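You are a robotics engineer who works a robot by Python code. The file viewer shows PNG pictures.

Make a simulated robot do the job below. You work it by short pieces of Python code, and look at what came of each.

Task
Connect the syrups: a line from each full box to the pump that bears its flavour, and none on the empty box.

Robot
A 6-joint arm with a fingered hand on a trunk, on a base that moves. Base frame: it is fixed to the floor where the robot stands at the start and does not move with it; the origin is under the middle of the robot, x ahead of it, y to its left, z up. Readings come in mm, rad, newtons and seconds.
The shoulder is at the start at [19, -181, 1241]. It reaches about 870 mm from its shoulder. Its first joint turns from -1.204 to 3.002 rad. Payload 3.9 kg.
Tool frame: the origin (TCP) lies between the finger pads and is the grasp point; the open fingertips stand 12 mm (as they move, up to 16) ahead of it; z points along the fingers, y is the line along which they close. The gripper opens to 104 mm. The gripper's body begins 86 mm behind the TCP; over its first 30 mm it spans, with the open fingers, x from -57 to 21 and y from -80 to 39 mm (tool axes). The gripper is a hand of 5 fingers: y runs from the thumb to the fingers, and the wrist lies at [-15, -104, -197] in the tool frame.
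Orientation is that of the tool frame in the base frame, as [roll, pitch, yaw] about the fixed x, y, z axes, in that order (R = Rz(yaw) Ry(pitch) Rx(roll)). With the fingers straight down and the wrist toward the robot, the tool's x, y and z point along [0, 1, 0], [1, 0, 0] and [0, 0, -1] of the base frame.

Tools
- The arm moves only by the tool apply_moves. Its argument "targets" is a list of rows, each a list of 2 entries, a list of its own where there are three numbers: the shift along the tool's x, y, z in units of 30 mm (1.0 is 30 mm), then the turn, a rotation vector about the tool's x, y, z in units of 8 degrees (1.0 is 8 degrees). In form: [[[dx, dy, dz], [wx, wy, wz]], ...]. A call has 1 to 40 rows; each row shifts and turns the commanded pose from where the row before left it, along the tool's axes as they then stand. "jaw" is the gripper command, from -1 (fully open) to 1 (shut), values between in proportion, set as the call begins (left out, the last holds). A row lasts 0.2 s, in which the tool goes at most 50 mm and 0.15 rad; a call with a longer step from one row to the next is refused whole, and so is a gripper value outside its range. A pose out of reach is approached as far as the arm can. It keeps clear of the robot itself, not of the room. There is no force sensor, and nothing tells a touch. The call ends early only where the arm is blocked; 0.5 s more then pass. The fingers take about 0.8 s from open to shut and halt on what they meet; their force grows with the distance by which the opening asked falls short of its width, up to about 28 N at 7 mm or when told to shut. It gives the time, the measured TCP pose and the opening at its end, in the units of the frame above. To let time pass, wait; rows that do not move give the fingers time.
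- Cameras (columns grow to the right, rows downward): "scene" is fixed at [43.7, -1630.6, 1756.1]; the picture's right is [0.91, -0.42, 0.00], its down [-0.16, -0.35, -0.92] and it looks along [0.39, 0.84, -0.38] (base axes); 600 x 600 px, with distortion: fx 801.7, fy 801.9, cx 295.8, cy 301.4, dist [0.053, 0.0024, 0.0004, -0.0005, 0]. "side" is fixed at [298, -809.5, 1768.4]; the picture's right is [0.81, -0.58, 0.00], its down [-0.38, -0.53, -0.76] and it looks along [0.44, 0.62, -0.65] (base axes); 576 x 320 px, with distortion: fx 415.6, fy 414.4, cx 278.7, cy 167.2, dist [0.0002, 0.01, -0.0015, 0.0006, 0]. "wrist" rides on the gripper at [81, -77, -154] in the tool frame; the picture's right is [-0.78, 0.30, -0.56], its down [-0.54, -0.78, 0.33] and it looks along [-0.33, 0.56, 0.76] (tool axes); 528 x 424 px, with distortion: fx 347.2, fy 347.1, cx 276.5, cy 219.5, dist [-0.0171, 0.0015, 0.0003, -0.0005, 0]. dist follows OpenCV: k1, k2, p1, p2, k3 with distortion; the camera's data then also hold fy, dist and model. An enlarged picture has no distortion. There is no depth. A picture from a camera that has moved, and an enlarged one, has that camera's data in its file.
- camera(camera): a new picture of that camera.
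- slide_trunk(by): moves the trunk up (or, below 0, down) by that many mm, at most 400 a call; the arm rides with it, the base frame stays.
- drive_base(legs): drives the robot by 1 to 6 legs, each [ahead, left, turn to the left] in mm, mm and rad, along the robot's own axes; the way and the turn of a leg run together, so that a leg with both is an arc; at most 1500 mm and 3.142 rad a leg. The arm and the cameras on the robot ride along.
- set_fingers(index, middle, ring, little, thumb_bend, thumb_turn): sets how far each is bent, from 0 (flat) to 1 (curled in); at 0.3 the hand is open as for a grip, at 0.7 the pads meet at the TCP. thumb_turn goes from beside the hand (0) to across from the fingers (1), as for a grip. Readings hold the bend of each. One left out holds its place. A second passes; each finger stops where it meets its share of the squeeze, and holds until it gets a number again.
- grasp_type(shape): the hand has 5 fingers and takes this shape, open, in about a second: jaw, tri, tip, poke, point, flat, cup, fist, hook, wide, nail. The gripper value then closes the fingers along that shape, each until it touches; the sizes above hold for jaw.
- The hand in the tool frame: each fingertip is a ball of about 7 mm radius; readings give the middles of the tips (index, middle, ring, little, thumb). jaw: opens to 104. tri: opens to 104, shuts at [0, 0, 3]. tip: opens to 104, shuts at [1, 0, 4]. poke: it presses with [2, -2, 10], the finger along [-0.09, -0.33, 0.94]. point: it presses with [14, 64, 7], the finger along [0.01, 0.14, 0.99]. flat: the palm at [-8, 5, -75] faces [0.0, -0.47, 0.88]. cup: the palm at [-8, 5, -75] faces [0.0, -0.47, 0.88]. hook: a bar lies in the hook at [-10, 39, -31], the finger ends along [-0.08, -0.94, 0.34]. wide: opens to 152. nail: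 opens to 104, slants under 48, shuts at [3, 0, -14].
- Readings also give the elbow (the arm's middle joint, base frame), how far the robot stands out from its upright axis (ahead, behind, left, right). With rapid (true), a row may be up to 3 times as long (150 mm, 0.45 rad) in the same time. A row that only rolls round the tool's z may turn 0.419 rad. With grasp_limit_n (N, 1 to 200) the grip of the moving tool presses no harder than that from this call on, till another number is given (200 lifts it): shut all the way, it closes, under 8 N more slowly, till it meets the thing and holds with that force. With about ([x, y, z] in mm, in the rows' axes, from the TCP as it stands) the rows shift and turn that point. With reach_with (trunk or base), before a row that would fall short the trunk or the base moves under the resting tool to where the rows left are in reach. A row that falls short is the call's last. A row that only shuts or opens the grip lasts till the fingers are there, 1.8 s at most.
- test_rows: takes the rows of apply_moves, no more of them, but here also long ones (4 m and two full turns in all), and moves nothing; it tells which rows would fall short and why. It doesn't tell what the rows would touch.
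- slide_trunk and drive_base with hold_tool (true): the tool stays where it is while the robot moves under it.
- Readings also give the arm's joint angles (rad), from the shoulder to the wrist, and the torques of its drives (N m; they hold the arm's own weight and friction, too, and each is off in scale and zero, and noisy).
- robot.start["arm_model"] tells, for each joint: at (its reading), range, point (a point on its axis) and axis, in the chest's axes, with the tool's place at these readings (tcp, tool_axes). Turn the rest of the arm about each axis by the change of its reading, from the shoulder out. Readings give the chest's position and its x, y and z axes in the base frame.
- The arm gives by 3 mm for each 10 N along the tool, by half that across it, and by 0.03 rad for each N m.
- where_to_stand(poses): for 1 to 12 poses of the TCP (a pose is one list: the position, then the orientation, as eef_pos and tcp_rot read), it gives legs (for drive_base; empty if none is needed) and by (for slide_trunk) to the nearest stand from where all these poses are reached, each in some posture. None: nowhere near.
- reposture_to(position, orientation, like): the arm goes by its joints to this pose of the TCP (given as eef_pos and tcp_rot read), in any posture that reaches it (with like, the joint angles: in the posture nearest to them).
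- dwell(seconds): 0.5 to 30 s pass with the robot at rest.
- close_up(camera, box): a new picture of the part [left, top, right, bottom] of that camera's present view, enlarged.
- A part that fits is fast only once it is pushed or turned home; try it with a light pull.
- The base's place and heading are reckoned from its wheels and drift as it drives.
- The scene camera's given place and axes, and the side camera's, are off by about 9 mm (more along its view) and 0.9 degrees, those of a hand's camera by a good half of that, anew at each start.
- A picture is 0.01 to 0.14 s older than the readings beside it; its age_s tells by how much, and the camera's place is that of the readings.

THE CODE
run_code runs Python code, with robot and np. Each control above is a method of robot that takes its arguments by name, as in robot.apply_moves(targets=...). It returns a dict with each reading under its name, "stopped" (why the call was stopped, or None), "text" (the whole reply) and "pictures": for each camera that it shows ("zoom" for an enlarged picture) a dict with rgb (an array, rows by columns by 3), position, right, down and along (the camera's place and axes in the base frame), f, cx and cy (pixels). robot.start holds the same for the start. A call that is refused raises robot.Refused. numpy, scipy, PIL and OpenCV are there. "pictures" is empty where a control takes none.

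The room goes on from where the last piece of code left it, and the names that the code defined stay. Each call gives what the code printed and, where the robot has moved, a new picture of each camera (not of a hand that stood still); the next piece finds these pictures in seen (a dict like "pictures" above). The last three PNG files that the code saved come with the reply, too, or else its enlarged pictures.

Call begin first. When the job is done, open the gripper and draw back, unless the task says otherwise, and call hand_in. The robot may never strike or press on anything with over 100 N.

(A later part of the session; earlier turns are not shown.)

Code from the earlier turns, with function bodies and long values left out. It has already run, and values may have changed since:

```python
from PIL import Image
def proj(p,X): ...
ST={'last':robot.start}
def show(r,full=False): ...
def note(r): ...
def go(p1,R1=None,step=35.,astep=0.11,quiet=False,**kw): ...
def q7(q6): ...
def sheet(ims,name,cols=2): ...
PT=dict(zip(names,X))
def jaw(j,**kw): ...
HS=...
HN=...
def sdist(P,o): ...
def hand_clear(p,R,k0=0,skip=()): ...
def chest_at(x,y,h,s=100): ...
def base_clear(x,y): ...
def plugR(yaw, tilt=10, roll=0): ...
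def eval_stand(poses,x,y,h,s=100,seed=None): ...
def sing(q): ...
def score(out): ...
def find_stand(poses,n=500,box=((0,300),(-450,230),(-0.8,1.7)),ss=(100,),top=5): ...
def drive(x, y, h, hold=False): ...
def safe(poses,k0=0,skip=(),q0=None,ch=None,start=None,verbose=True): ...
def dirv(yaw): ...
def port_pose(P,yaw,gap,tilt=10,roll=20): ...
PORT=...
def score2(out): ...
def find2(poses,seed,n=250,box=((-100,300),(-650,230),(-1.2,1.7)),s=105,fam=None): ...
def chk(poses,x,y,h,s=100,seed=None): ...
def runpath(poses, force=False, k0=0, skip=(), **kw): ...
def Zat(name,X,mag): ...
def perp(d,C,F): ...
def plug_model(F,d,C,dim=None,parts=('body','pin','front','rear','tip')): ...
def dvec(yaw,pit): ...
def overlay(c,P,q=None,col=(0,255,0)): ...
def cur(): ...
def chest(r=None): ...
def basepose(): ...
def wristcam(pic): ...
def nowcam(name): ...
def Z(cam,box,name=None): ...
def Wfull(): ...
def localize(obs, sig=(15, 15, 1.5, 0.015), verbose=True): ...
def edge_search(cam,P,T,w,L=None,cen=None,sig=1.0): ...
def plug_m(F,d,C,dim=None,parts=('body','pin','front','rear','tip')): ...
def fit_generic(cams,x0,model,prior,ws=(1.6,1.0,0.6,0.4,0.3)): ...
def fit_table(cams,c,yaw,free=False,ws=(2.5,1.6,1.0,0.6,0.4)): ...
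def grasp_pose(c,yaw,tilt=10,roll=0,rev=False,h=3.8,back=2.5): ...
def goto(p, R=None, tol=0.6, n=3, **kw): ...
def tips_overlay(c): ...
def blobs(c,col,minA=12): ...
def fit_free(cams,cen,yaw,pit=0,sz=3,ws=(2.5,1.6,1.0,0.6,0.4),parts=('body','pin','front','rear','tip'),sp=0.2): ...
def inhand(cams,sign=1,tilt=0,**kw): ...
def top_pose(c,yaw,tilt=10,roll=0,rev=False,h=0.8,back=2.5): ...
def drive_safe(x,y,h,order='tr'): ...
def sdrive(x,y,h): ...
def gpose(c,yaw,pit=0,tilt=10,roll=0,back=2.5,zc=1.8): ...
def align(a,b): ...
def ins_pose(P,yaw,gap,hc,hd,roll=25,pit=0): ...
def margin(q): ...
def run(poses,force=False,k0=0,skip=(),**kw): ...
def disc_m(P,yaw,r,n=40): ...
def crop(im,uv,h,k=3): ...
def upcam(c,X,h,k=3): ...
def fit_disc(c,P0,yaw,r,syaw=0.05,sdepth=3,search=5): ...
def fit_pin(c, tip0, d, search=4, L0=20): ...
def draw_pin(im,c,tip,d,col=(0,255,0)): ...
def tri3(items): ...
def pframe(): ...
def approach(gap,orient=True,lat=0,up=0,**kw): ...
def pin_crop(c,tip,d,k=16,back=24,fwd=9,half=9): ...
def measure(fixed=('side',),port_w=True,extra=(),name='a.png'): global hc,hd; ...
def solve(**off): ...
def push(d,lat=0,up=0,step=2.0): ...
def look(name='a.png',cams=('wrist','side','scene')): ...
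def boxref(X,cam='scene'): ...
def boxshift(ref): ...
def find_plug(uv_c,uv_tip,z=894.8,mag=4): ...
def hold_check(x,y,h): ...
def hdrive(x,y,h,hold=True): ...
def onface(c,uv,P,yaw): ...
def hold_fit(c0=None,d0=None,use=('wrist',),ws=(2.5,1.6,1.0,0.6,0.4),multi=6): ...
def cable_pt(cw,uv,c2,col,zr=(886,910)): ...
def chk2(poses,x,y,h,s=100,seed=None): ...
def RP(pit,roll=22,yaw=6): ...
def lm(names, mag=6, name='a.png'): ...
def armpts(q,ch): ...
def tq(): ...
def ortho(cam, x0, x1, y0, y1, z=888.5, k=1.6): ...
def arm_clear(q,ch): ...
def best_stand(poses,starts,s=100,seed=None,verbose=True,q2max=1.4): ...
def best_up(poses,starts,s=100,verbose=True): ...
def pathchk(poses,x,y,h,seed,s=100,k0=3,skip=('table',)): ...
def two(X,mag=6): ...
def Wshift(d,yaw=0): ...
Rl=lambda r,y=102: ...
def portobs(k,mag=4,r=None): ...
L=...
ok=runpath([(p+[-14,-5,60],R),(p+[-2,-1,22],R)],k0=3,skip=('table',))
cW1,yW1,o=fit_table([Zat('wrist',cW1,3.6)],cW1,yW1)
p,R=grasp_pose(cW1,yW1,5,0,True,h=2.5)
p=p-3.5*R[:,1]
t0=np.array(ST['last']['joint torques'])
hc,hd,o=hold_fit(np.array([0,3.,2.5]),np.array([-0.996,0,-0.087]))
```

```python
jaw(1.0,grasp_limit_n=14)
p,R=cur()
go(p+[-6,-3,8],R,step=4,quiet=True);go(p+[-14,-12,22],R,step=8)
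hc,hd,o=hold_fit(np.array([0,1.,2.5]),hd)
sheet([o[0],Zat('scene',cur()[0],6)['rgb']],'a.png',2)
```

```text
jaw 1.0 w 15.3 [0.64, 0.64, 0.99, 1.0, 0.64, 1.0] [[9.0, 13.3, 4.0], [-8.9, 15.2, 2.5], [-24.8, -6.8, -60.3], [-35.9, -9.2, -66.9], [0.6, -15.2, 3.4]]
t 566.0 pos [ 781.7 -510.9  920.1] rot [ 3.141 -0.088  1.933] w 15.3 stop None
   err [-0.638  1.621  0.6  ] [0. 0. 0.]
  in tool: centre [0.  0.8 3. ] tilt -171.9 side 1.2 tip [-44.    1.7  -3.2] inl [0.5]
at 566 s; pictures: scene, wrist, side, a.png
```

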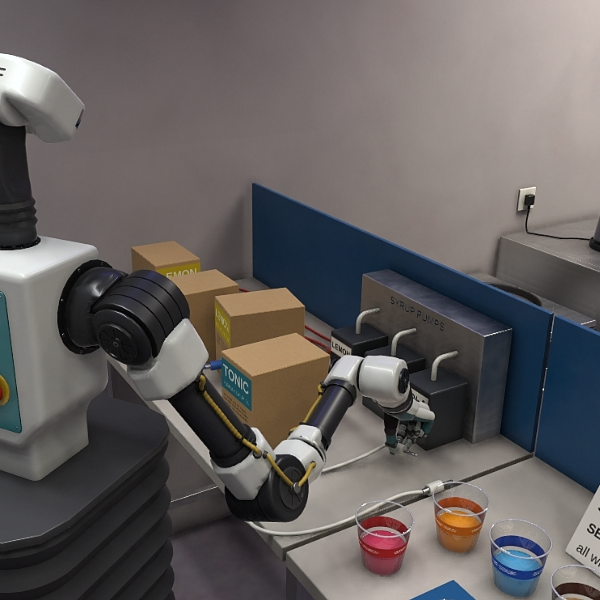

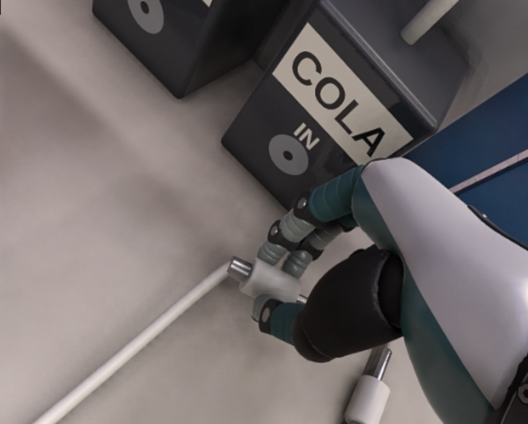

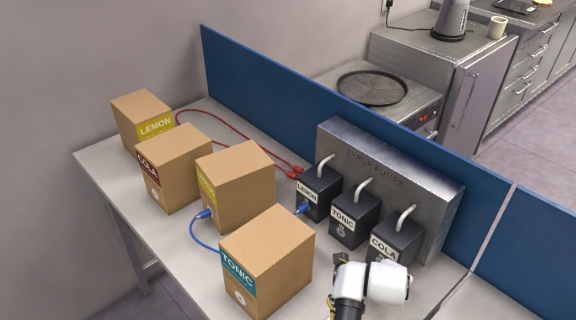

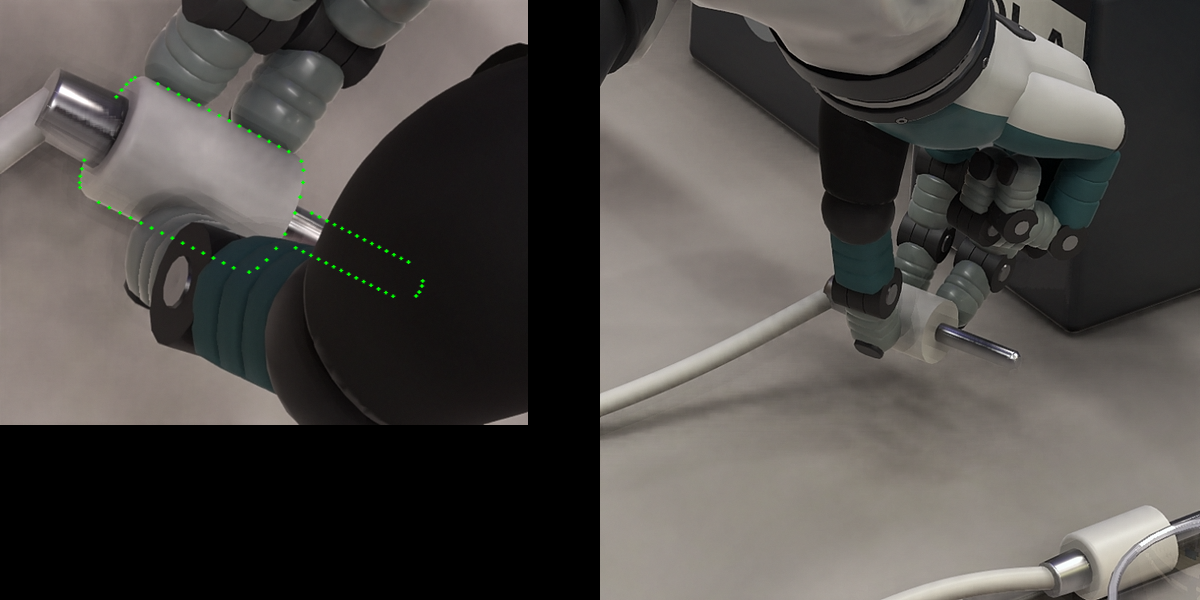

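```python
p1,R1_=grasp_pose([802,-530],-35,5,0,True,h=25)
p2,R2_=grasp_pose([808,-548],14,5,0,True,h=22)
p3,R3_=grasp_pose([808,-548],14,5,0,True,h=3.2)
ok=runpath([(p1,R1_),(p2,R2_)],k0=3,skip=('table',))
print(ST['last']['grip_width'])
if ok and ST['last']['grip_width']>8:
    goto(p3,R3_,step=6,n=1)
sheet([Zat('wrist',cur()[0],3)['rgb'],Zat('scene',cur()[0],5)['rgb']],'a.png',2)
```

```text
[ 808. -548.  917.] err 0.0 marg 0.36 sing 33 [ 0.81  0.55  0.71  1.02 -1.64 -1.48] (20.3, 'mcpL', 'pC') (57.3, 'el', 'cups')
t 569.4 pos [ 786.4 -557.4  917. ] rot [ 3.136 -0.087 -2.923] w 15.1 stop None
   err [ 0.578 -0.364  0.066] [0.77, 0.557, 0.0, 0.784, 1.042, -1.653, -1.442]
15.1
goto 1 at [ 808.1 -548.3  897.5] err [ 0.1 -0.3 -0.5] [-0.5  0.1 -0.1] w 15.5 None
at 571 s; pictures: scene, wrist, side, a.png
```

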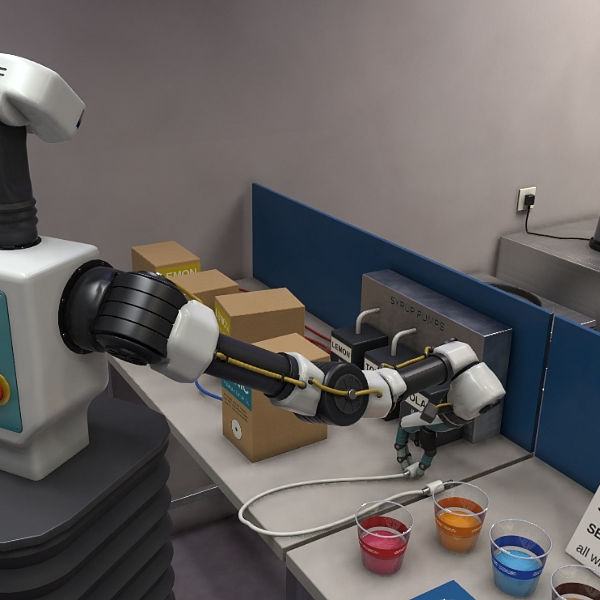

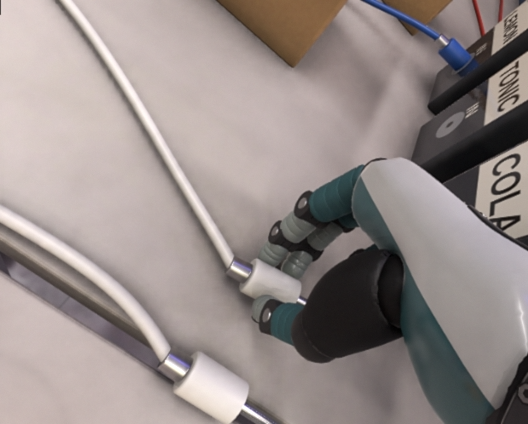

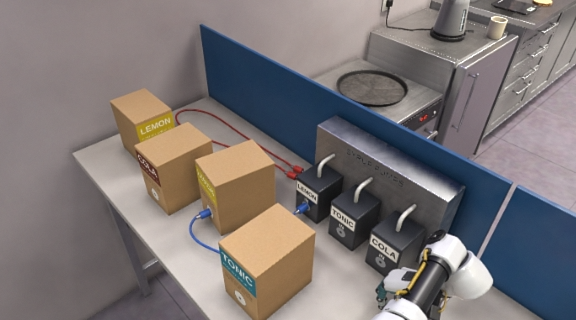

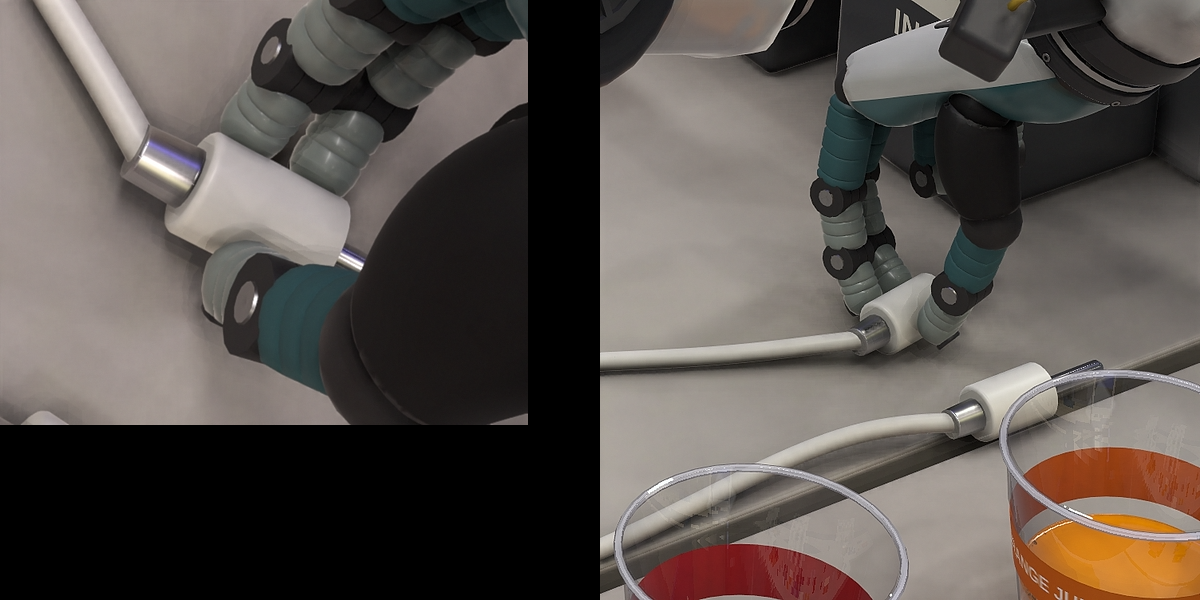

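```python
jaw(0.3)
robot.dwell(seconds=0.5)
c0=Zat('wrist',cur()[0],3)
p,R=cur()
ok=runpath([(p+[-2,0,25],R),(p+[-25,0,70],plugR(180,3,0))],k0=3,skip=('table',))
robot.dwell(seconds=1.0)
sheet([c0['rgb'],Zat('scene',np.array([700,-550,895.]),2.6)['rgb']],'a.png',2)
```

```text
jaw 0.3 w 35.9 [0.56, 0.56, 0.95, 0.96, 0.56, 1.0] [[8.0, 24.8, 3.9], [-8.4, 24.8, 4.5], [-24.9, -7.3, -54.7], [-36.0, -9.5, -61.5], [-0.1, -27.6, 3.5]]
[ 783. -548.  968.] err 0.0 marg 0.36 sing 59 [ 0.43  0.71  1.4   1.23 -1.53 -0.91] (26.7, 'mcpL', 'pC') (96.8, 'el', 'cups')
t 575.4 pos [ 762.2 -557.9  964.9] rot [ 3.136 -0.054  3.115] w 35.9 stop None
   err [ 1.633 -1.6   -3.   ] [0.424, 0.712, 0.0, 1.421, 1.232, -1.529, -0.899]
at 576 s; pictures: scene, wrist, side, a.png
```

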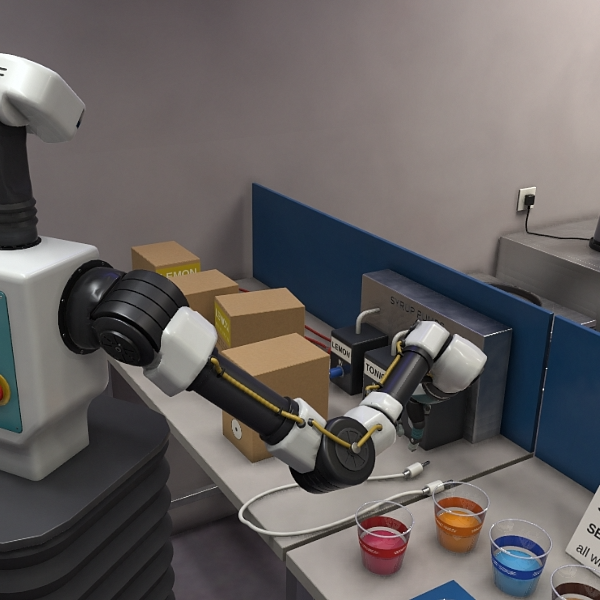

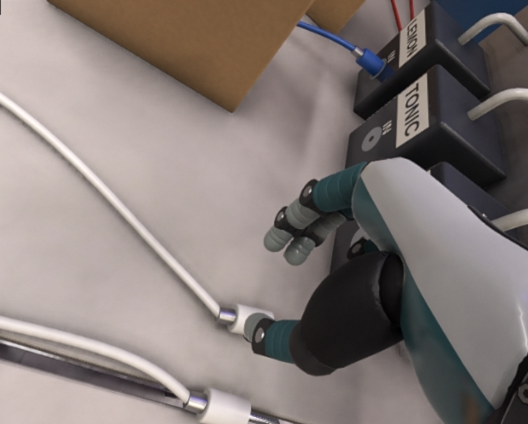

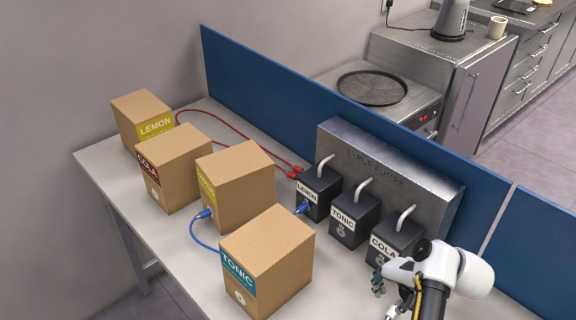

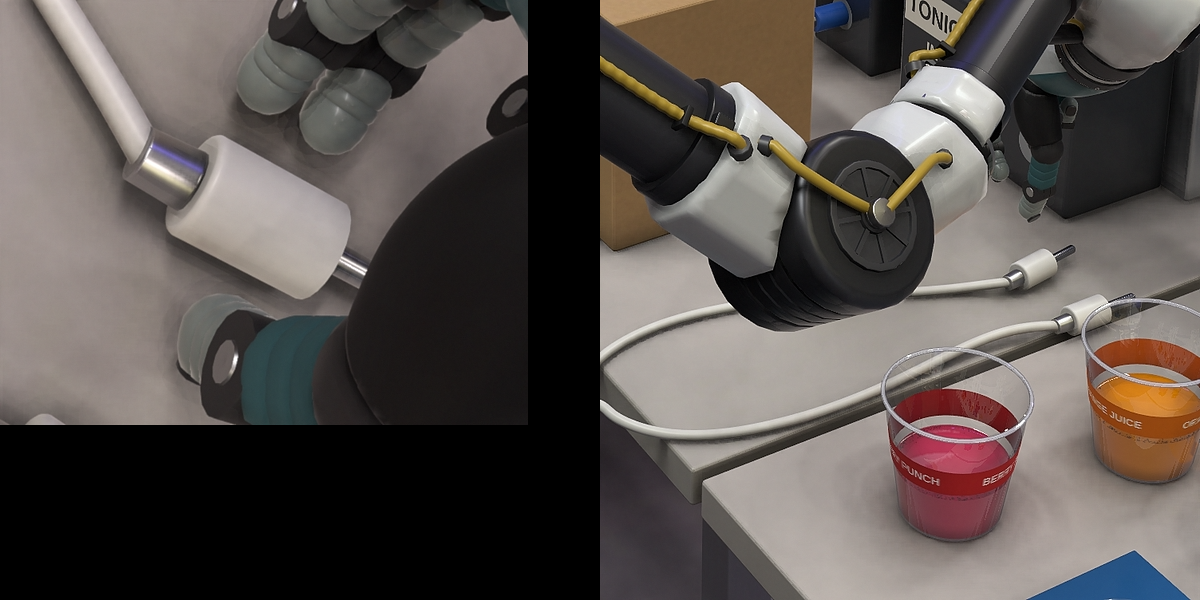

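```python
HS[HN.index('neck2'),3]=39
PTp=PORT['pT'][0]
for tilt in (7,9,11,13):
    hd_=np.array([np.cos(np.radians(tilt)),0,np.sin(np.radians(tilt))]);hc_=np.array([2.8,1,2.3])
    for roll in (15,22,30):
        print(tilt,roll,[(g,)+(lambda h:(h[0],h[1],h[2]))(hand_clear(*ins_pose(PTp,6,g,hc_,hd_,roll),3)) for g in (22,14,8,-31.5)])
```

```text
7 15 [(22, 2.5, 'palm4', 'tonic'), (14, 10.5, 'palm4', 'tonic'), (8, 16.5, 'palm4', 'tonic'), (-31.5, -2.7, 'pipI', 'pT')]
7 22 [(22, 2.3, 'palm4', 'tonic'), (14, 10.3, 'palm4', 'tonic'), (8, 16.3, 'palm4', 'tonic'), (-31.5, -1.8, 'pipI', 'pT')]
7 30 [(22, 2.0, 'palm4', 'tonic'), (14, 10.0, 'palm4', 'tonic'), (8, 16.0, 'palm4', 'tonic'), (-31.5, -1.4, 'pipI', 'pT')]
9 15 [(22, -1.2, 'palm4', 'tonic'), (14, 6.8, 'palm4', 'tonic'), (8, 12.8, 'palm4', 'tonic'), (-31.5, -1.9, 'pipI', 'pT')]
9 22 [(22, -1.4, 'palm4', 'tonic'), (14, 6.6, 'palm4', 'tonic'), (8, 12.6, 'palm4', 'tonic'), (-31.5, -1.1, 'pipI', 'pT')]
9 30 [(22, -1.7, 'palm4', 'tonic'), (14, 6.3, 'palm4', 'tonic'), (8, 12.3, 'palm4', 'tonic'), (-31.5, -0.7, 'pipI', 'pT')]
11 15 [(22, -4.8, 'palm4', 'tonic'), (14, 2.9, 'neck2', 'tonic'), (8, 8.3, 'neck2', 'tonic'), (-31.5, -1.2, 'pipI', 'pT')]
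11 22 [(22, -5.0, 'palm4', 'tonic'), (14, 3.0, 'palm4', 'tonic'), (8, 9.0, 'palm4', 'tonic'), (-31.5, -0.4, 'pipI', 'pT')]
11 30 [(22, -5.3, 'palm4', 'tonic'), (14, 2.7, 'palm4', 'tonic'), (8, 8.7, 'neck2', 'tonic'), (-31.5, -0.0, 'pipI', 'pT')]
13 15 [(22, -9.3, 'neck2', 'tonic'), (14, -2.5, 'neck2', 'tonic'), (8, 2.9, 'neck2', 'tonic'), (-31.5, -0.4, 'pipI', 'pT')]
13 22 [(22, -8.6, 'palm4', 'tonic'), (14, -1.5, 'neck2', 'tonic'), (8, 3.7, 'neck2', 'tonic'), (-31.5, 0.4, 'pipI', 'pT')]
13 30 [(22, -8.8, 'palm4', 'tonic'), (14, -1.8, 'neck2', 'tonic'), (8, 3.4, 'neck2', 'tonic'), (-31.5, 0.7, 'pipI', 'pT')]
at 576 s; pictures: none, as the robot has not moved
```

```python
cW1=np.array([808,-548,894.8]);yW1=14
hd_=np.array([np.cos(np.radians(10)),0,np.sin(np.radians(10))]);hc_=np.array([2.8,1,2.3])
g=gpose(cW1,yW1,0,10,3,back=3)
sd=q7([0.2,0.6,1.5,0.2,-1.7,2.3])
for st in [(145,-540,0.68),(150,-540,0.9),(150,-540,1.05),(140,-560,1.15)]: chk2([g],*st,seed=sd)
ins=[ins_pose(PTp+[0,-110,25],6,30,hc_,hd_,22),ins_pose(PTp,6,12,hc_,hd_,22),ins_pose(PTp,6,-32,hc_,hd_,22)]
for st in [(150,-540,1.05),(145,-540,1.2),(141,-521,1.33),(140,-560,1.4)]: chk2(ins,*st,seed=sd)
```

```text
stand 145 -540 0.68 base 81
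    [ 805. -549.  897.] e 0.0 [ 0.55  0.17  1.05 -0.47 -1.65  1.95] (11.2, 'fore', 'tonic') 101 0.35
stand 150 -540 0.9 base 76
    [ 805. -549.  897.] e 0.0 [ 0.29  0.44  1.33 -0.18 -1.81  2.09] (15.3, 'fore', 'tonic') 107 0.2
stand 150 -540 1.05 base 76
    [ 805. -549.  897.] e 0.0 [ 0.05  0.67  1.5   0.13 -1.86  2.32] (23.4, 'fore', 'tonic') 84 0.15
stand 140 -560 1.15 base 83
    [ 805. -549.  897.] e 0.0 [-0.06  0.81  1.53  0.31 -1.83  2.46] (29.5, 'fore', 'tonic') 70 0.17
stand 150 -540 1.05 base 76
    [ 779. -439.  954.] e 0.0 [ 0.21  0.65  1.66  0.37 -1.99  2.56] (42.3, 'fore', 'tonic') 79 0.02
    [ 797. -327.  929.] e 0.0 [ 0.6   0.34  1.13 -0.01 -1.83  2.39] (-11.2, 'el', 'tonic') 94 0.17
    [ 841. -323.  929.] e 0.0 [ 0.76  0.36  0.83 -0.03 -1.69  2.34] (-2.8, 'el', 'tonic') 66 0.32
stand 145 -540 1.2 base 81
    [ 779. -439.  954.] e 0.0 [-0.22  1.15  1.82  0.91 -1.68  2.98] (52.4, 'fore', 'tonic') 34 0.02
    [ 797. -327.  929.] e 0.0 [ 0.41  0.57  1.31  0.25 -1.88  2.54] (1.7, 'fore', 'tonic') 87 0.13
    [ 841. -323.  929.] e 0.0 [ 0.56  0.57  1.04  0.19 -1.76  2.43] (3.0, 'el', 'tonic') 72 0.25
stand 141 -521 1.33 base 89
    [ 779. -439.  954.] e 192.2 [-0.39  1.21  2.    1.13 -1.63  2.93] (34.4, 'fore', 'tonic') 27 0.07
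    [ 797. -327.  929.] e 0.0 [ 0.05  0.91  1.52  0.67 -1.79  2.82] (19.0, 'fore', 'tonic') 62 0.18
    [ 841. -323.  929.] e 0.0 [ 0.23  0.86  1.28  0.57 -1.75  2.63] (20.3, 'fore', 'tonic') 63 0.26
stand 140 -560 1.4 base 83
    [ 779. -439.  954.] e 195.8 [-0.35  1.2   1.97  1.14 -1.67  2.94] (37.4, 'fore', 'tonic') 30 0.06
    [ 797. -327.  929.] e 0.0 [ 0.08  0.92  1.46  0.68 -1.78  2.84] (19.2, 'fore', 'tonic') 61 0.16
    [ 841. -323.  929.] e 0.0 [ 0.26  0.87  1.2   0.57 -1.74  2.65] (21.0, 'fore', 'tonic') 59 0.27
at 576 s; pictures: none, as the robot has not moved
```

```python
for roll in (22,28,34):
    ins=[ins_pose(PTp,6,12,hc_,hd_,roll),ins_pose(PTp,6,-32,hc_,hd_,roll)]
    print(roll,[hand_clear(*x,3) for x in ins])
    best_stand(ins,[(140,-540,1.25),(100,-450,1.1)],s=110,seed=sd)
    best_stand([g]+ins,[(140,-540,1.2),(100,-600,1.3)],s=110,seed=sd)
```

```text
22 [(6.8, 'palm4', 'tonic'), (-1.1, 'pipI', 'pT')]
  score 0.56 stand (137,-479,1.30) [[0.6, 177.6, -456.1, 1.2]]
       [-0.09  1.    1.58  0.77 -1.69  2.86] (19.5, 'fore', 'tonic') 55
       [ 0.1   0.92  1.34  0.66 -1.69  2.66] (22.5, 'fore', 'tonic') 60
  score 0.49 stand (156,-674,1.45) [[0.5, 109.0, -562.6, 1.3]]
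       [-0.34  1.04  1.58  0.7  -1.76  2.87] (49.5, 'fore', 'tonic') 47
       [ 0.52  0.63  1.02  0.27 -1.78  2.65] (17.3, 'fore', 'tonic') 66
       [ 0.75  0.63  0.63  0.17 -1.6   2.51] (23.0, 'fore', 'tonic') 36
28 [(6.6, 'palm4', 'tonic'), (-0.8, 'pipI', 'pT')]
  score 0.66 stand (150,-524,1.29) [[0.7, 83.0, -429.0, 1.3]]
       [ 0.03  0.89  1.57  0.69 -1.7   2.84] (23.0, 'fore', 'tonic') 67
       [ 0.19  0.84  1.33  0.62 -1.67  2.66] (25.1, 'fore', 'tonic') 68
  score 0.63 stand (118,-495,1.22) [[0.6, 108.3, -591.7, 1.4]]
       [-0.61  1.25  1.61  0.8  -1.44  2.81] (46.1, 'fore', 'tonic') 26
       [ 0.17  0.81  1.42  0.59 -1.7   2.65] (22.1, 'fore', 'tonic') 74
       [ 0.37  0.76  1.14  0.49 -1.64  2.47] (23.2, 'fore', 'tonic') 67
34 [(6.9, 'palm4', 'tonic'), (-0.8, 'pipI', 'pT')]
  score 0.73 stand (53,-434,1.08) [[0.7, 51.7, -443.2, 1.2]]
       [ 0.42  0.75  1.09  0.54 -1.55  2.33] (25.7, 'fore', 'tonic') 67
       [ 0.76  0.69  0.59  0.36 -1.39  2.11] (31.3, 'el', 'tonic') 29
  score 0.72 stand (58,-489,1.21) [[0.7, 77.6, -558.8, 1.3]]
       [-0.21  1.03  1.25  0.56 -1.51  2.42] (27.7, 'fore', 'tonic') 50
       [ 0.34  0.83  1.12  0.63 -1.53  2.45] (25.2, 'fore', 'tonic') 63
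       [ 0.68  0.76  0.64  0.44 -1.41  2.21] (34.2, 'el', 'tonic') 32
at 576 s; pictures: none, as the robot has not moved
```

```python
def IP(P,gap,roll,dy=0,dz=0,yaw=6,pit=0,c=None,d=None):
    return ins_pose(np.array(P)+dy*dirv(96)+[0,0,dz],yaw,gap,hc_ if c is None else c,hd_ if d is None else d,roll,pit)
way=[(g[0]+[0,0,60],g[1]),g,(g[0]+[0,0,30],g[1]),IP(PTp,22,12,-170,10,10),IP(PTp,14,20,-100,10,8),IP(PTp,12,26,-45,8),IP(PTp,12,30,0,0),IP(PTp,-31,30)]
for st in [(85,-560,1.28),(70,-540,1.22)]: pathchk(way,*st,q7([-0.2,1.0,1.3,0.6,-1.6,2.5]),s=110,skip=('table',))
print(basepose(),cur()[0])
```

```text
stand 85 -560 1.28 base 138 first 4.5 [-0.56  1.42  1.57  1.   -1.49  2.81] (61.8, 'fore', 'tonic') 7
[ 805. -549.  897.] err 0.0 marg 0.28 sing 24 [-0.22  1.01  1.36  0.57 -1.62  2.55] (43.6, 'wrist', 'tonic') (33.4, 'fore', 'tonic')
[ 805. -549.  927.] err 0.0 marg 0.36 sing 36 [-0.34  1.16  1.47  0.73 -1.62  2.65] (48.0, 'wrist', 'tonic') (36.3, 'fore', 'tonic')
[ 806. -502.  938.] err 0.0 marg 0.33 sing 37 [-0.2   1.14  1.44  0.81 -1.62  2.67] (53.4, 'wrist', 'tonic') (37.1, 'fore', 'tonic')
[ 806. -429.  938.] err 0.0 marg 0.32 sing 45 [ 0.12  0.95  1.31  0.64 -1.69  2.57] (32.4, 'neck2', 'tonic') (23.6, 'fore', 'tonic')
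[ 802. -372.  937.] err 0.0 marg 0.32 sing 60 [ 0.3   0.83  1.2   0.55 -1.68  2.55] (13.0, 'neck2', 'tonic') (25.8, 'fore', 'tonic')
[ 797. -328.  929.] err 0.0 marg 0.34 sing 65 [ 0.43  0.73  1.09  0.47 -1.63  2.51] (6.5, 'palm4', 'tonic') (23.0, 'fore', 'tonic')
[ 840. -323.  929.] err 0.0 marg 0.44 sing 35 [ 0.71  0.7   0.65  0.32 -1.47  2.32] (-0.0, 'pipI', 'pT') (24.6, 'fore', 'tonic')
stand 70 -540 1.22 base 155 first 0.0 [-0.23  1.16  1.45  0.7  -1.67  2.54] (51.2, 'fore', 'tonic') 35
[ 805. -549.  897.] err 0.0 marg 0.33 sing 43 [-0.06  0.93  1.24  0.43 -1.62  2.4 ] (43.6, 'wrist', 'tonic') (26.6, 'fore', 'tonic')
[ 805. -549.  927.] err 0.0 marg 0.34 sing 49 [-0.13  1.03  1.35  0.54 -1.66  2.46] (48.0, 'wrist', 'tonic') (28.2, 'fore', 'tonic')
[ 806. -502.  938.] err 0.0 marg 0.33 sing 49 [-0.01  1.01  1.33  0.63 -1.68  2.49] (53.4, 'wrist', 'tonic') (28.1, 'fore', 'tonic')
[ 806. -429.  938.] err 0.0 marg 0.31 sing 54 [ 0.26  0.86  1.2   0.51 -1.69  2.43] (32.4, 'neck2', 'tonic') (21.1, 'fore', 'tonic')
[ 802. -372.  937.] err 0.0 marg 0.32 sing 62 [ 0.41  0.76  1.09  0.44 -1.66  2.43] (13.0, 'neck2', 'tonic') (25.0, 'fore', 'tonic')
[ 797. -328.  929.] err 0.0 marg 0.36 sing 62 [ 0.53  0.68  0.98  0.38 -1.6   2.42] (6.5, 'palm4', 'tonic') (23.1, 'fore', 'tonic')
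[ 840. -323.  929.] err 0.0 marg 0.24 sing 3 [ 0.97  0.64  0.28  0.17 -1.3   2.2 ] (-0.0, 'pipI', 'pT') (25.9, 'fore', 'tonic')
[ 147.006 -542.339    0.676] [ 784.399 -549.485  964.766]
at 576 s; pictures: none, as the robot has not moved
```

```python
r=note(robot.slide_trunk(by=10));show(r);print(r['text'][:300])
ok=runpath([(np.array([775,-555,990.]),plugR(140,5,0)),(np.array([780,-555,990.]),plugR(90,8,0)),(np.array([795,-552,975.]),plugR(50,10,3)),(np.array([803,-550,950.]),plugR(16,10,3))],k0=3)
if ok: ok=hdrive(90,-548,1.23)
print(ST['last']['joint angles'],chest()[0])
```

```text
t 577.2 pos [ 761.6 -557.9  976.7] rot [ 3.134 -0.052  3.116] w 35.9 stop None
time: 577.2
eef_pos: [761.6, -557.9, 976.7]
tcp_rot: [3.134, -0.052, 3.116]
grip_width: 35.9
shape: tri
bend: [0.56, 0.56, 0.95, 0.96, 0.56, 1.0]
fingertips: [[8.0, 24.8, 3.9], [-8.4, 24.8, 4.5], [-24.9, -7.3, -54.7], [-36.0, -9.5, -61.5], [-0.1, -27.6, 3.5]]
joint angles: [0.426, 0.716, 0.0, 1.426,
[ 803. -550.  950.] err 0.0 marg 0.22 sing 117 [ 0.52  0.18  1.24 -0.47 -1.78  1.85] (69.5, 'wrist', 'tonic') (26.2, 'fore', 'tonic')
t 583.3 pos [ 778.7 -559.2  950.3] rot [-3.091 -0.176  0.242] w 35.9 stop None
   err [-2.073 -0.361  0.166] [0.518, 0.175, 0.0, 1.25, -0.48, -1.794, 1.843]
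hold check err 5.6 marg 0.12 sing 4 base 78 (25.7, 'fore', 'tonic') [-0.67  1.51  1.64  1.04 -1.39  2.85]
NO DRIVE
[0.518, 0.175, 0.0, 1.25, -0.48, -1.794, 1.843] [ 130.325 -558.872 1349.066]
at 583 s; pictures: scene, wrist, side
```

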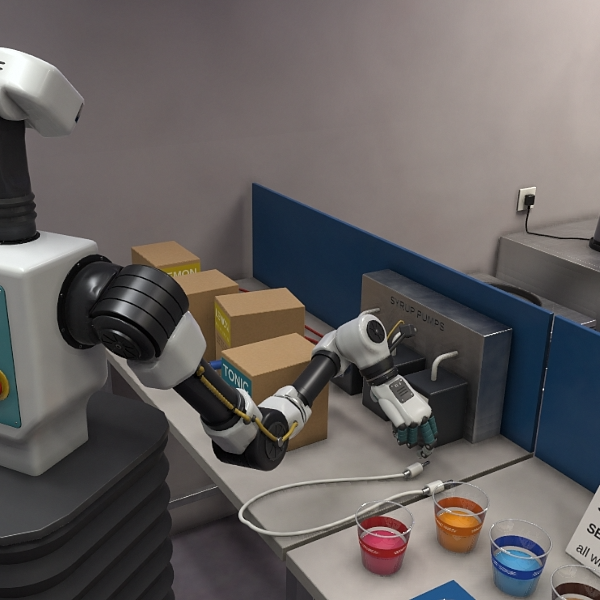

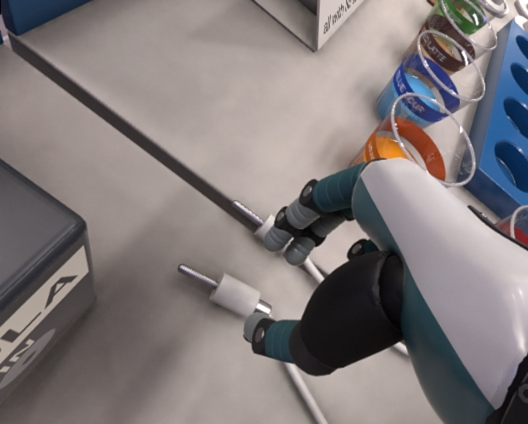

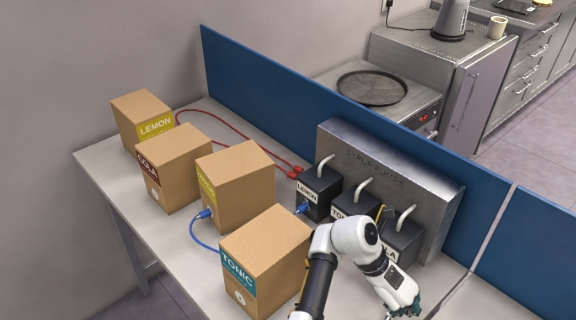

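```python
ok=hdrive(105,-548,1.05)
if ok:
    c=Zat('wrist',cW1+10*dirv(yW1),3)
    cf=Wfull();Image.fromarray(cf['rgb']).resize((1056,848),Image.LANCZOS).save('a.png')
    for k,X in [('c',cW1),('tip',cW1+44*dirv(14)),('pC',PT['pC'])]:print(k,(proj(cf,X)[0]*2).round())
```

```text
hold check err 0.0 marg 0.12 sing 73 base 78 (25.7, 'fore', 'tonic') [ 0.13  0.77  1.46  0.19 -1.88  2.23]
  base [ 110.14 -540.18    1.05] tool [ 802.6 -555.8  951.3] None
c [456. 612.]
tip [341. 552.]
pC [ 31. 741.]
at 587 s; pictures: scene, wrist, side, a.png
```

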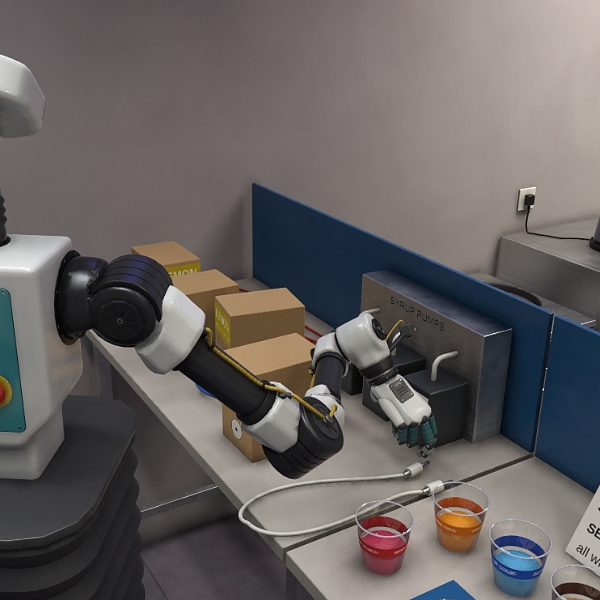

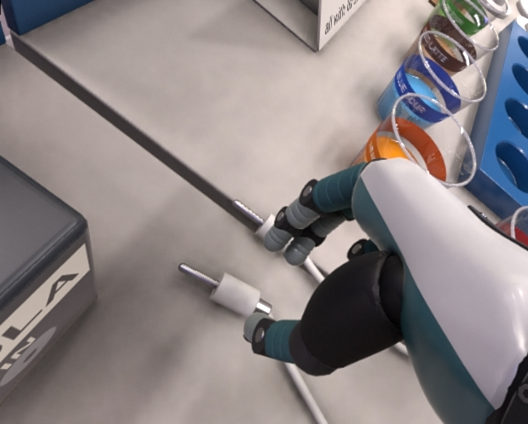

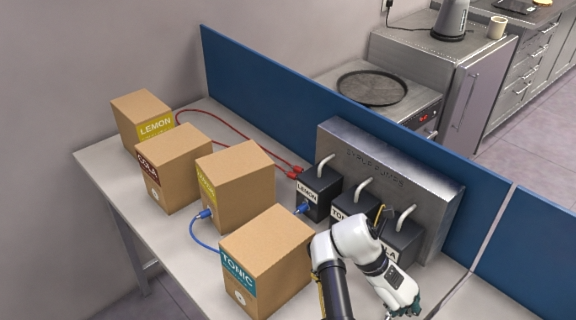

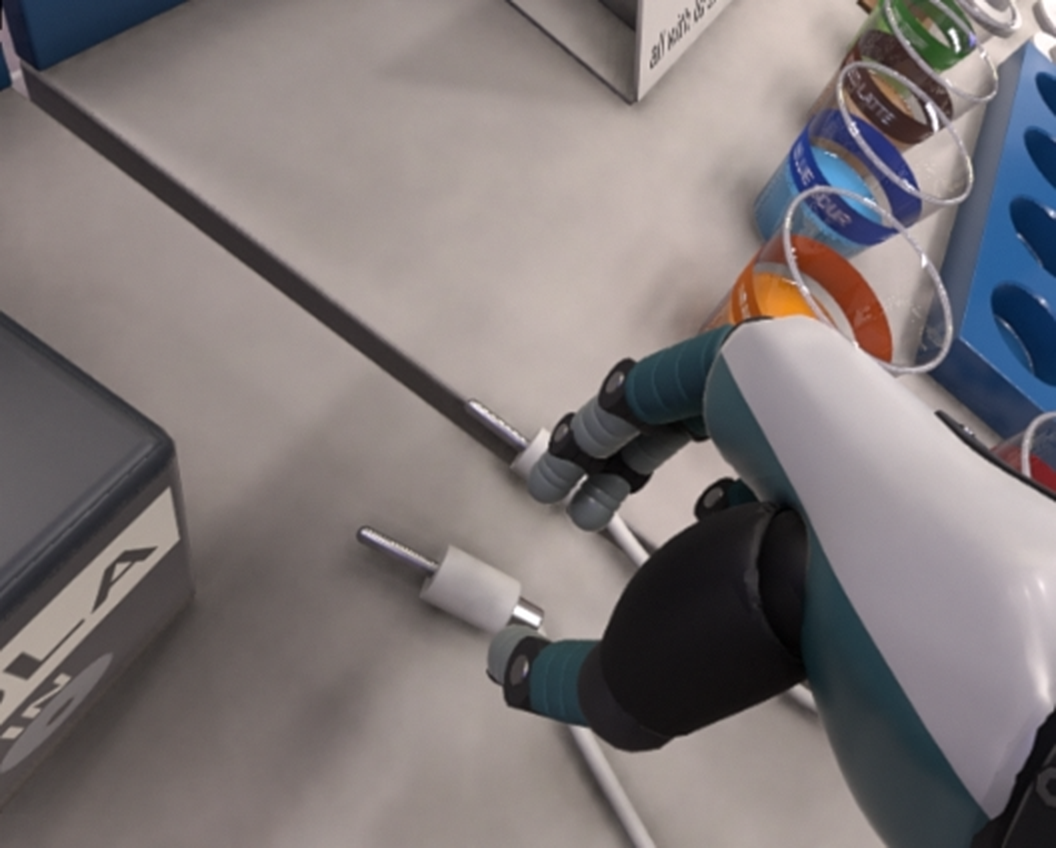

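```python
cs_,ys_,o=fit_table([Zat('scene',cW1,6)],cW1,yW1)
cf=Wfull()
localize([(cf,np.array([60,711])/2-0.25,PT['pC']),(cf,np.array([471,590])/2-0.25,cs_)],sig=(30,30,1,0.01))
cW1,yW1,o2=fit_table([Zat('wrist',cs_+10*dirv(14),4)],cs_,ys_)
p,R=gpose(cW1,yW1,0,10,3,back=3)
ok=runpath([(p+[0,0,15],R)],k0=3,skip=('table',))
cW1,yW1,o3=fit_table([Zat('wrist',cW1+10*dirv(14),3.6)],cW1,yW1)
sheet(o+o2+o3,'a.png',3)
```

```text
centre [ 806.5 -551.1  895.2] yaw 11.4 pitch -0.9 dims [10.3 29.5  3.1 29.7] inl [0.39]
loc shift [-1.4  7.4  0.7] yaw -0.13 res mm [-0.9  0.   1.4 -0.3]
centre [ 807.3 -550.1  895. ] yaw 14.1 pitch -0.1 dims [10.3 29.5  3.1 29.7] inl [0.81]
[ 804. -551.  912.] err 0.0 marg 0.17 sing 78 [ 0.16  0.7   1.34  0.11 -1.78  2.22] (50.0, 'wrist', 'tonic') (22.1, 'fore', 'tonic')
t 588.1 pos [ 781.8 -569.   911.3] rot [-3.086 -0.173  0.218] w 35.9 stop None
   err [-1.284 -1.645  0.123] [0.15, 0.695, 0.0, 1.361, 0.112, -1.794, 2.227]
centre [ 806.8 -551.6  895.1] yaw 14.0 pitch -0.1 dims [10.3 29.5  3.1 29.7] inl [0.94]
at 588 s; pictures: scene, wrist, side, a.png
```

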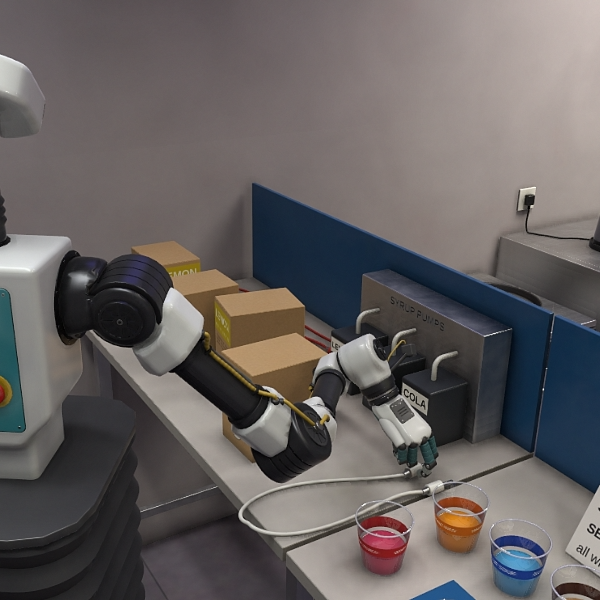

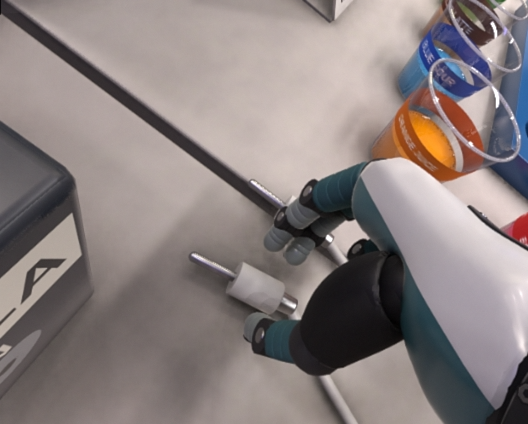

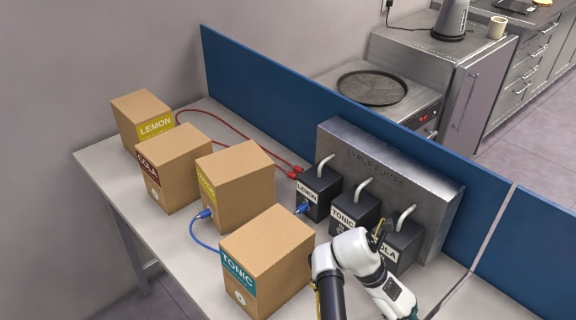

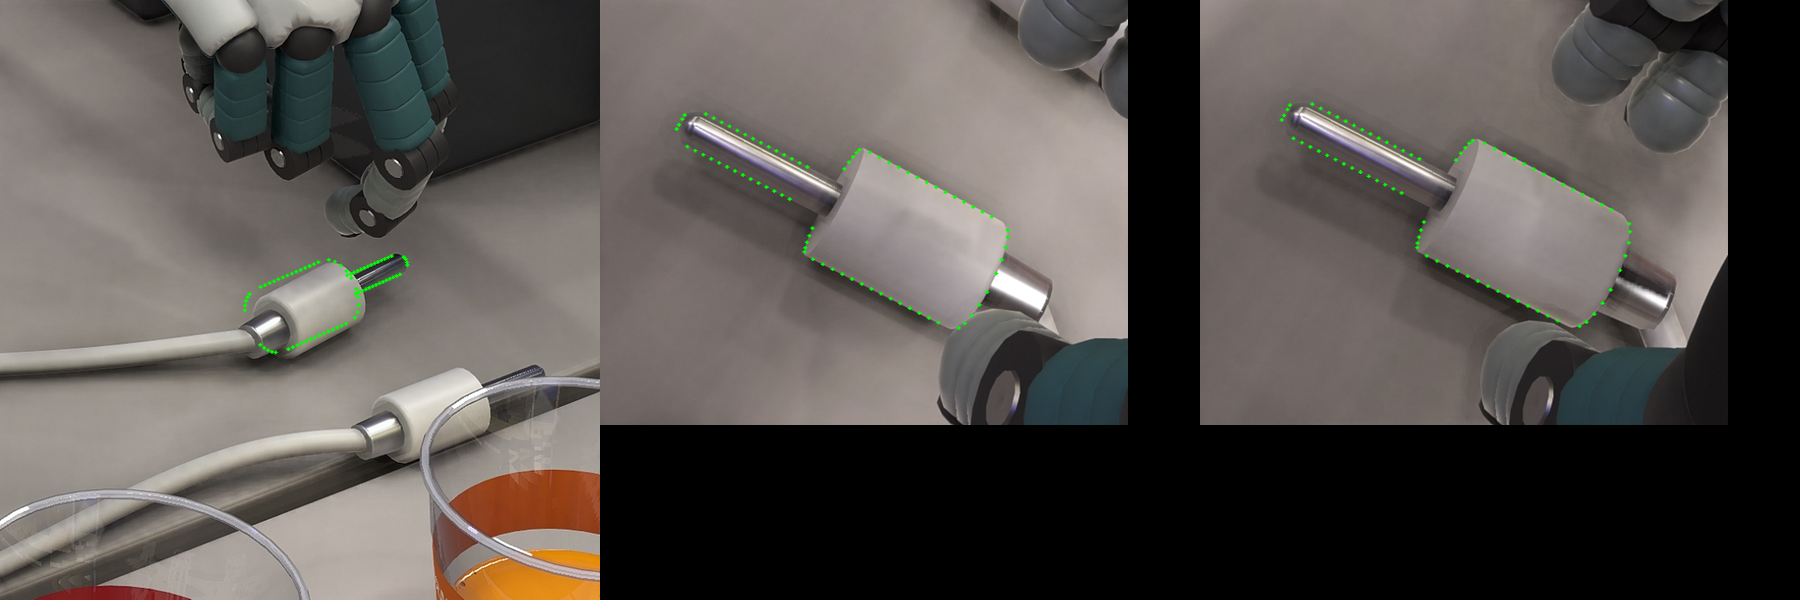

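```python
def settle(target=(3.0,0.3,2.1),tilt=10,n=4,sign=1):
    global hc,hd
    hc=np.array(target,float);hd=sign*np.array([np.cos(np.radians(tilt)),0,np.sin(np.radians(tilt))]);t0=np.array(ST['last']['joint torques'])
    for k in range(n):
        hc,hd,o=hold_fit(hc,hd,multi=4);e=hc-np.array(target)
        if abs(e[0])<0.8 and abs(e[1])<1.5 and -0.8<e[2]<0.5:break
        if k==n-1:break
        p,R=cur();v=R@np.clip(e,-4,4);v[2]=max(v[2],-2.5);go(p+v,R,step=2,quiet=True)
        print('     moved',(cur()[0]-p).round(1),'dtau',(np.array(ST['last']['joint torques'])-t0).round(2),[ST['last']['fingertips'][i] for i in (0,1,4)])
    return o
p,R=gpose(cW1,yW1,0,10,2,back=3)
goto(p+[0,0,1.0],R,step=5,n=1)
o=settle()
sheet([o[0],Zat('scene',cW1,6)['rgb']],'a.png',2)
```

```text
goto 1 at [ 804.4 -553.1  895.3] err [ 0.8 -0.6 -2.5] [-0.3  0.3 -0. ] w 35.9 None
  in tool: centre [ 3.8 -1.7  1.8] tilt 12.1 side 0.8 tip [47.2 -1.1 11.2] inl [0.8]
     moved [-1.1  4.2  1.6] dtau [ 0.79 -0.36 -0.08 -0.41 -0.04 -0.02 -0.07] [[8.0, 24.8, 3.9], [-8.4, 24.8, 4.5], [-0.1, -27.6, 3.5]]
  in tool: centre [2.4 1.9 3. ] tilt 11.0 side -0.3 tip [46.   1.6 11.5] inl [0.6]
     moved [ 0.7 -3.1 -0.8] dtau [ 0.16  0.26  0.07  0.02  0.01 -0.12 -0.03] [[8.0, 24.8, 3.9], [-8.4, 24.8, 4.5], [-0.1, -27.6, 3.5]]
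  in tool: centre [ 3.3 -0.7  1.2] tilt 11.9 side 0.7 tip [46.8 -0.2 10.4] inl [0.81]
     moved [-0.1  1.7  0.6] dtau [ 0.62 -0.46 -0.03 -0.4   0.   -0.08 -0.06] [[8.0, 24.8, 3.9], [-8.4, 24.8, 4.5], [-0.1, -27.6, 3.5]]
  in tool: centre [2.  0.3 2.4] tilt 12.0 side 0.8 tip [45.5  0.9 11.6] inl [0.81]
at 591 s; pictures: scene, wrist, side, a.png
```

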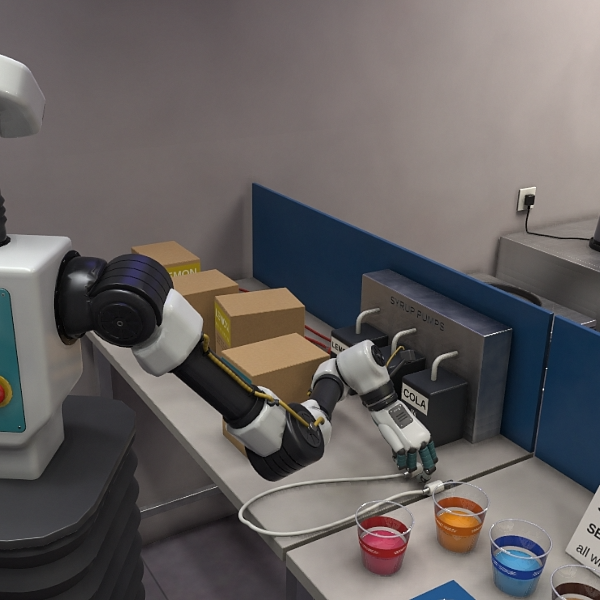

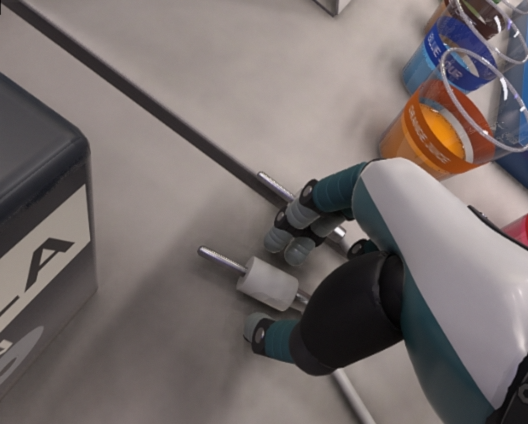

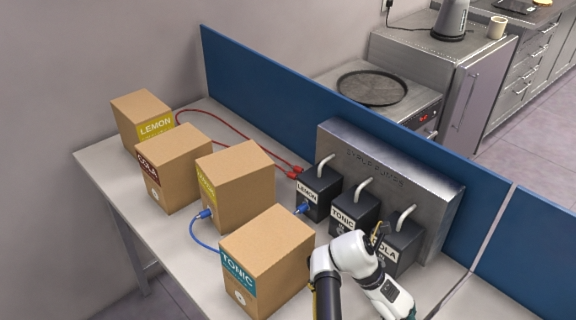

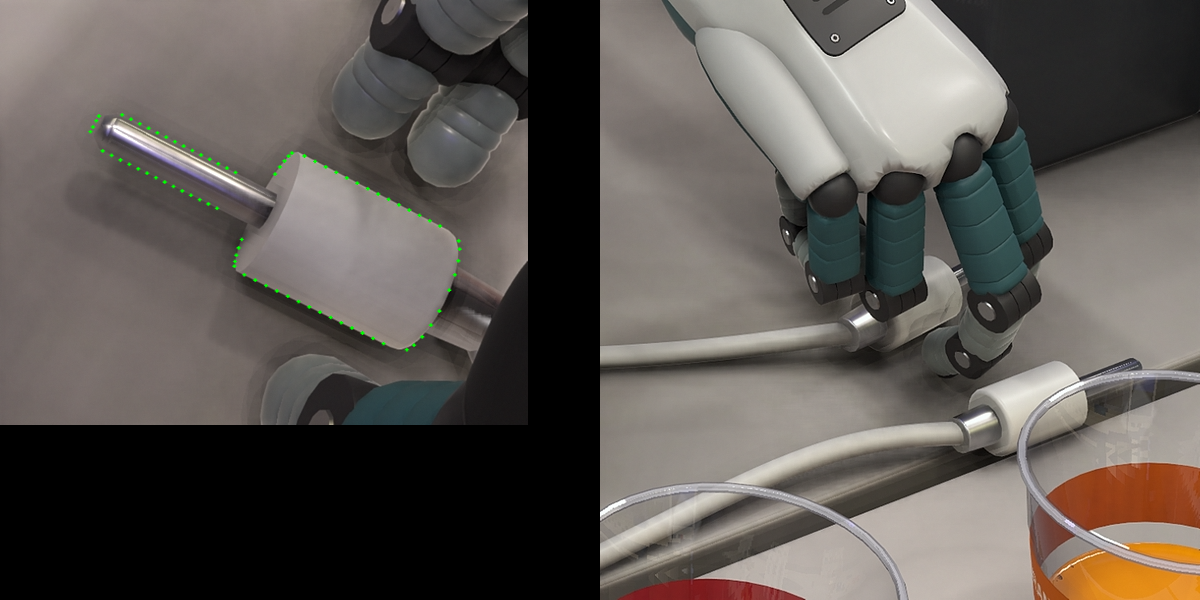

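```python
p,R=cur();go(p+R@[-0.9,0,0.5],R,step=2,quiet=True)
hc,hd,o=hold_fit(hc,hd,multi=4)
if hc[2]<2.6 and 2.0<hc[0]<4.2:
    jaw(1.0,grasp_limit_n=18)
    hc,hd,o=hold_fit(hc,hd,multi=4)
    p,R=cur();go(p+[0,0,30],R,step=8)
    hc,hd,o=hold_fit(hc,hd)
sheet([o[0],Zat('scene',cW1,6)['rgb']],'a.png',2)
```

```text
in tool: centre [3.  0.7 2.5] tilt 11.3 side -0.4 tip [46.6  0.4 11.2] inl [0.62]
jaw 1.0 w 13.2 [0.65, 0.65, 0.99, 1.0, 0.63, 1.0] [[9.2, 13.6, 3.7], [-9.1, 13.8, 4.6], [-24.3, -7.4, -61.6], [-36.2, -7.9, -66.7], [-0.2, -15.9, 2.4]]
  in tool: centre [2.  0.6 4.4] tilt 7.5 side -4.1 tip [45.9 -2.6 10.3] inl [0.76]
t 594.3 pos [ 783.  -567.4  924.2] rot [-3.11  -0.17   0.215] w 13.1 stop None
   err [ 0.021 -0.9   -2.2  ] [0. 0. 0.]
  in tool: centre [1.6 1.  5.1] tilt 8.6 side -3.2 tip [45.4 -1.5 11.8] inl [0.79]
at 594 s; pictures: scene, wrist, side, a.png
```

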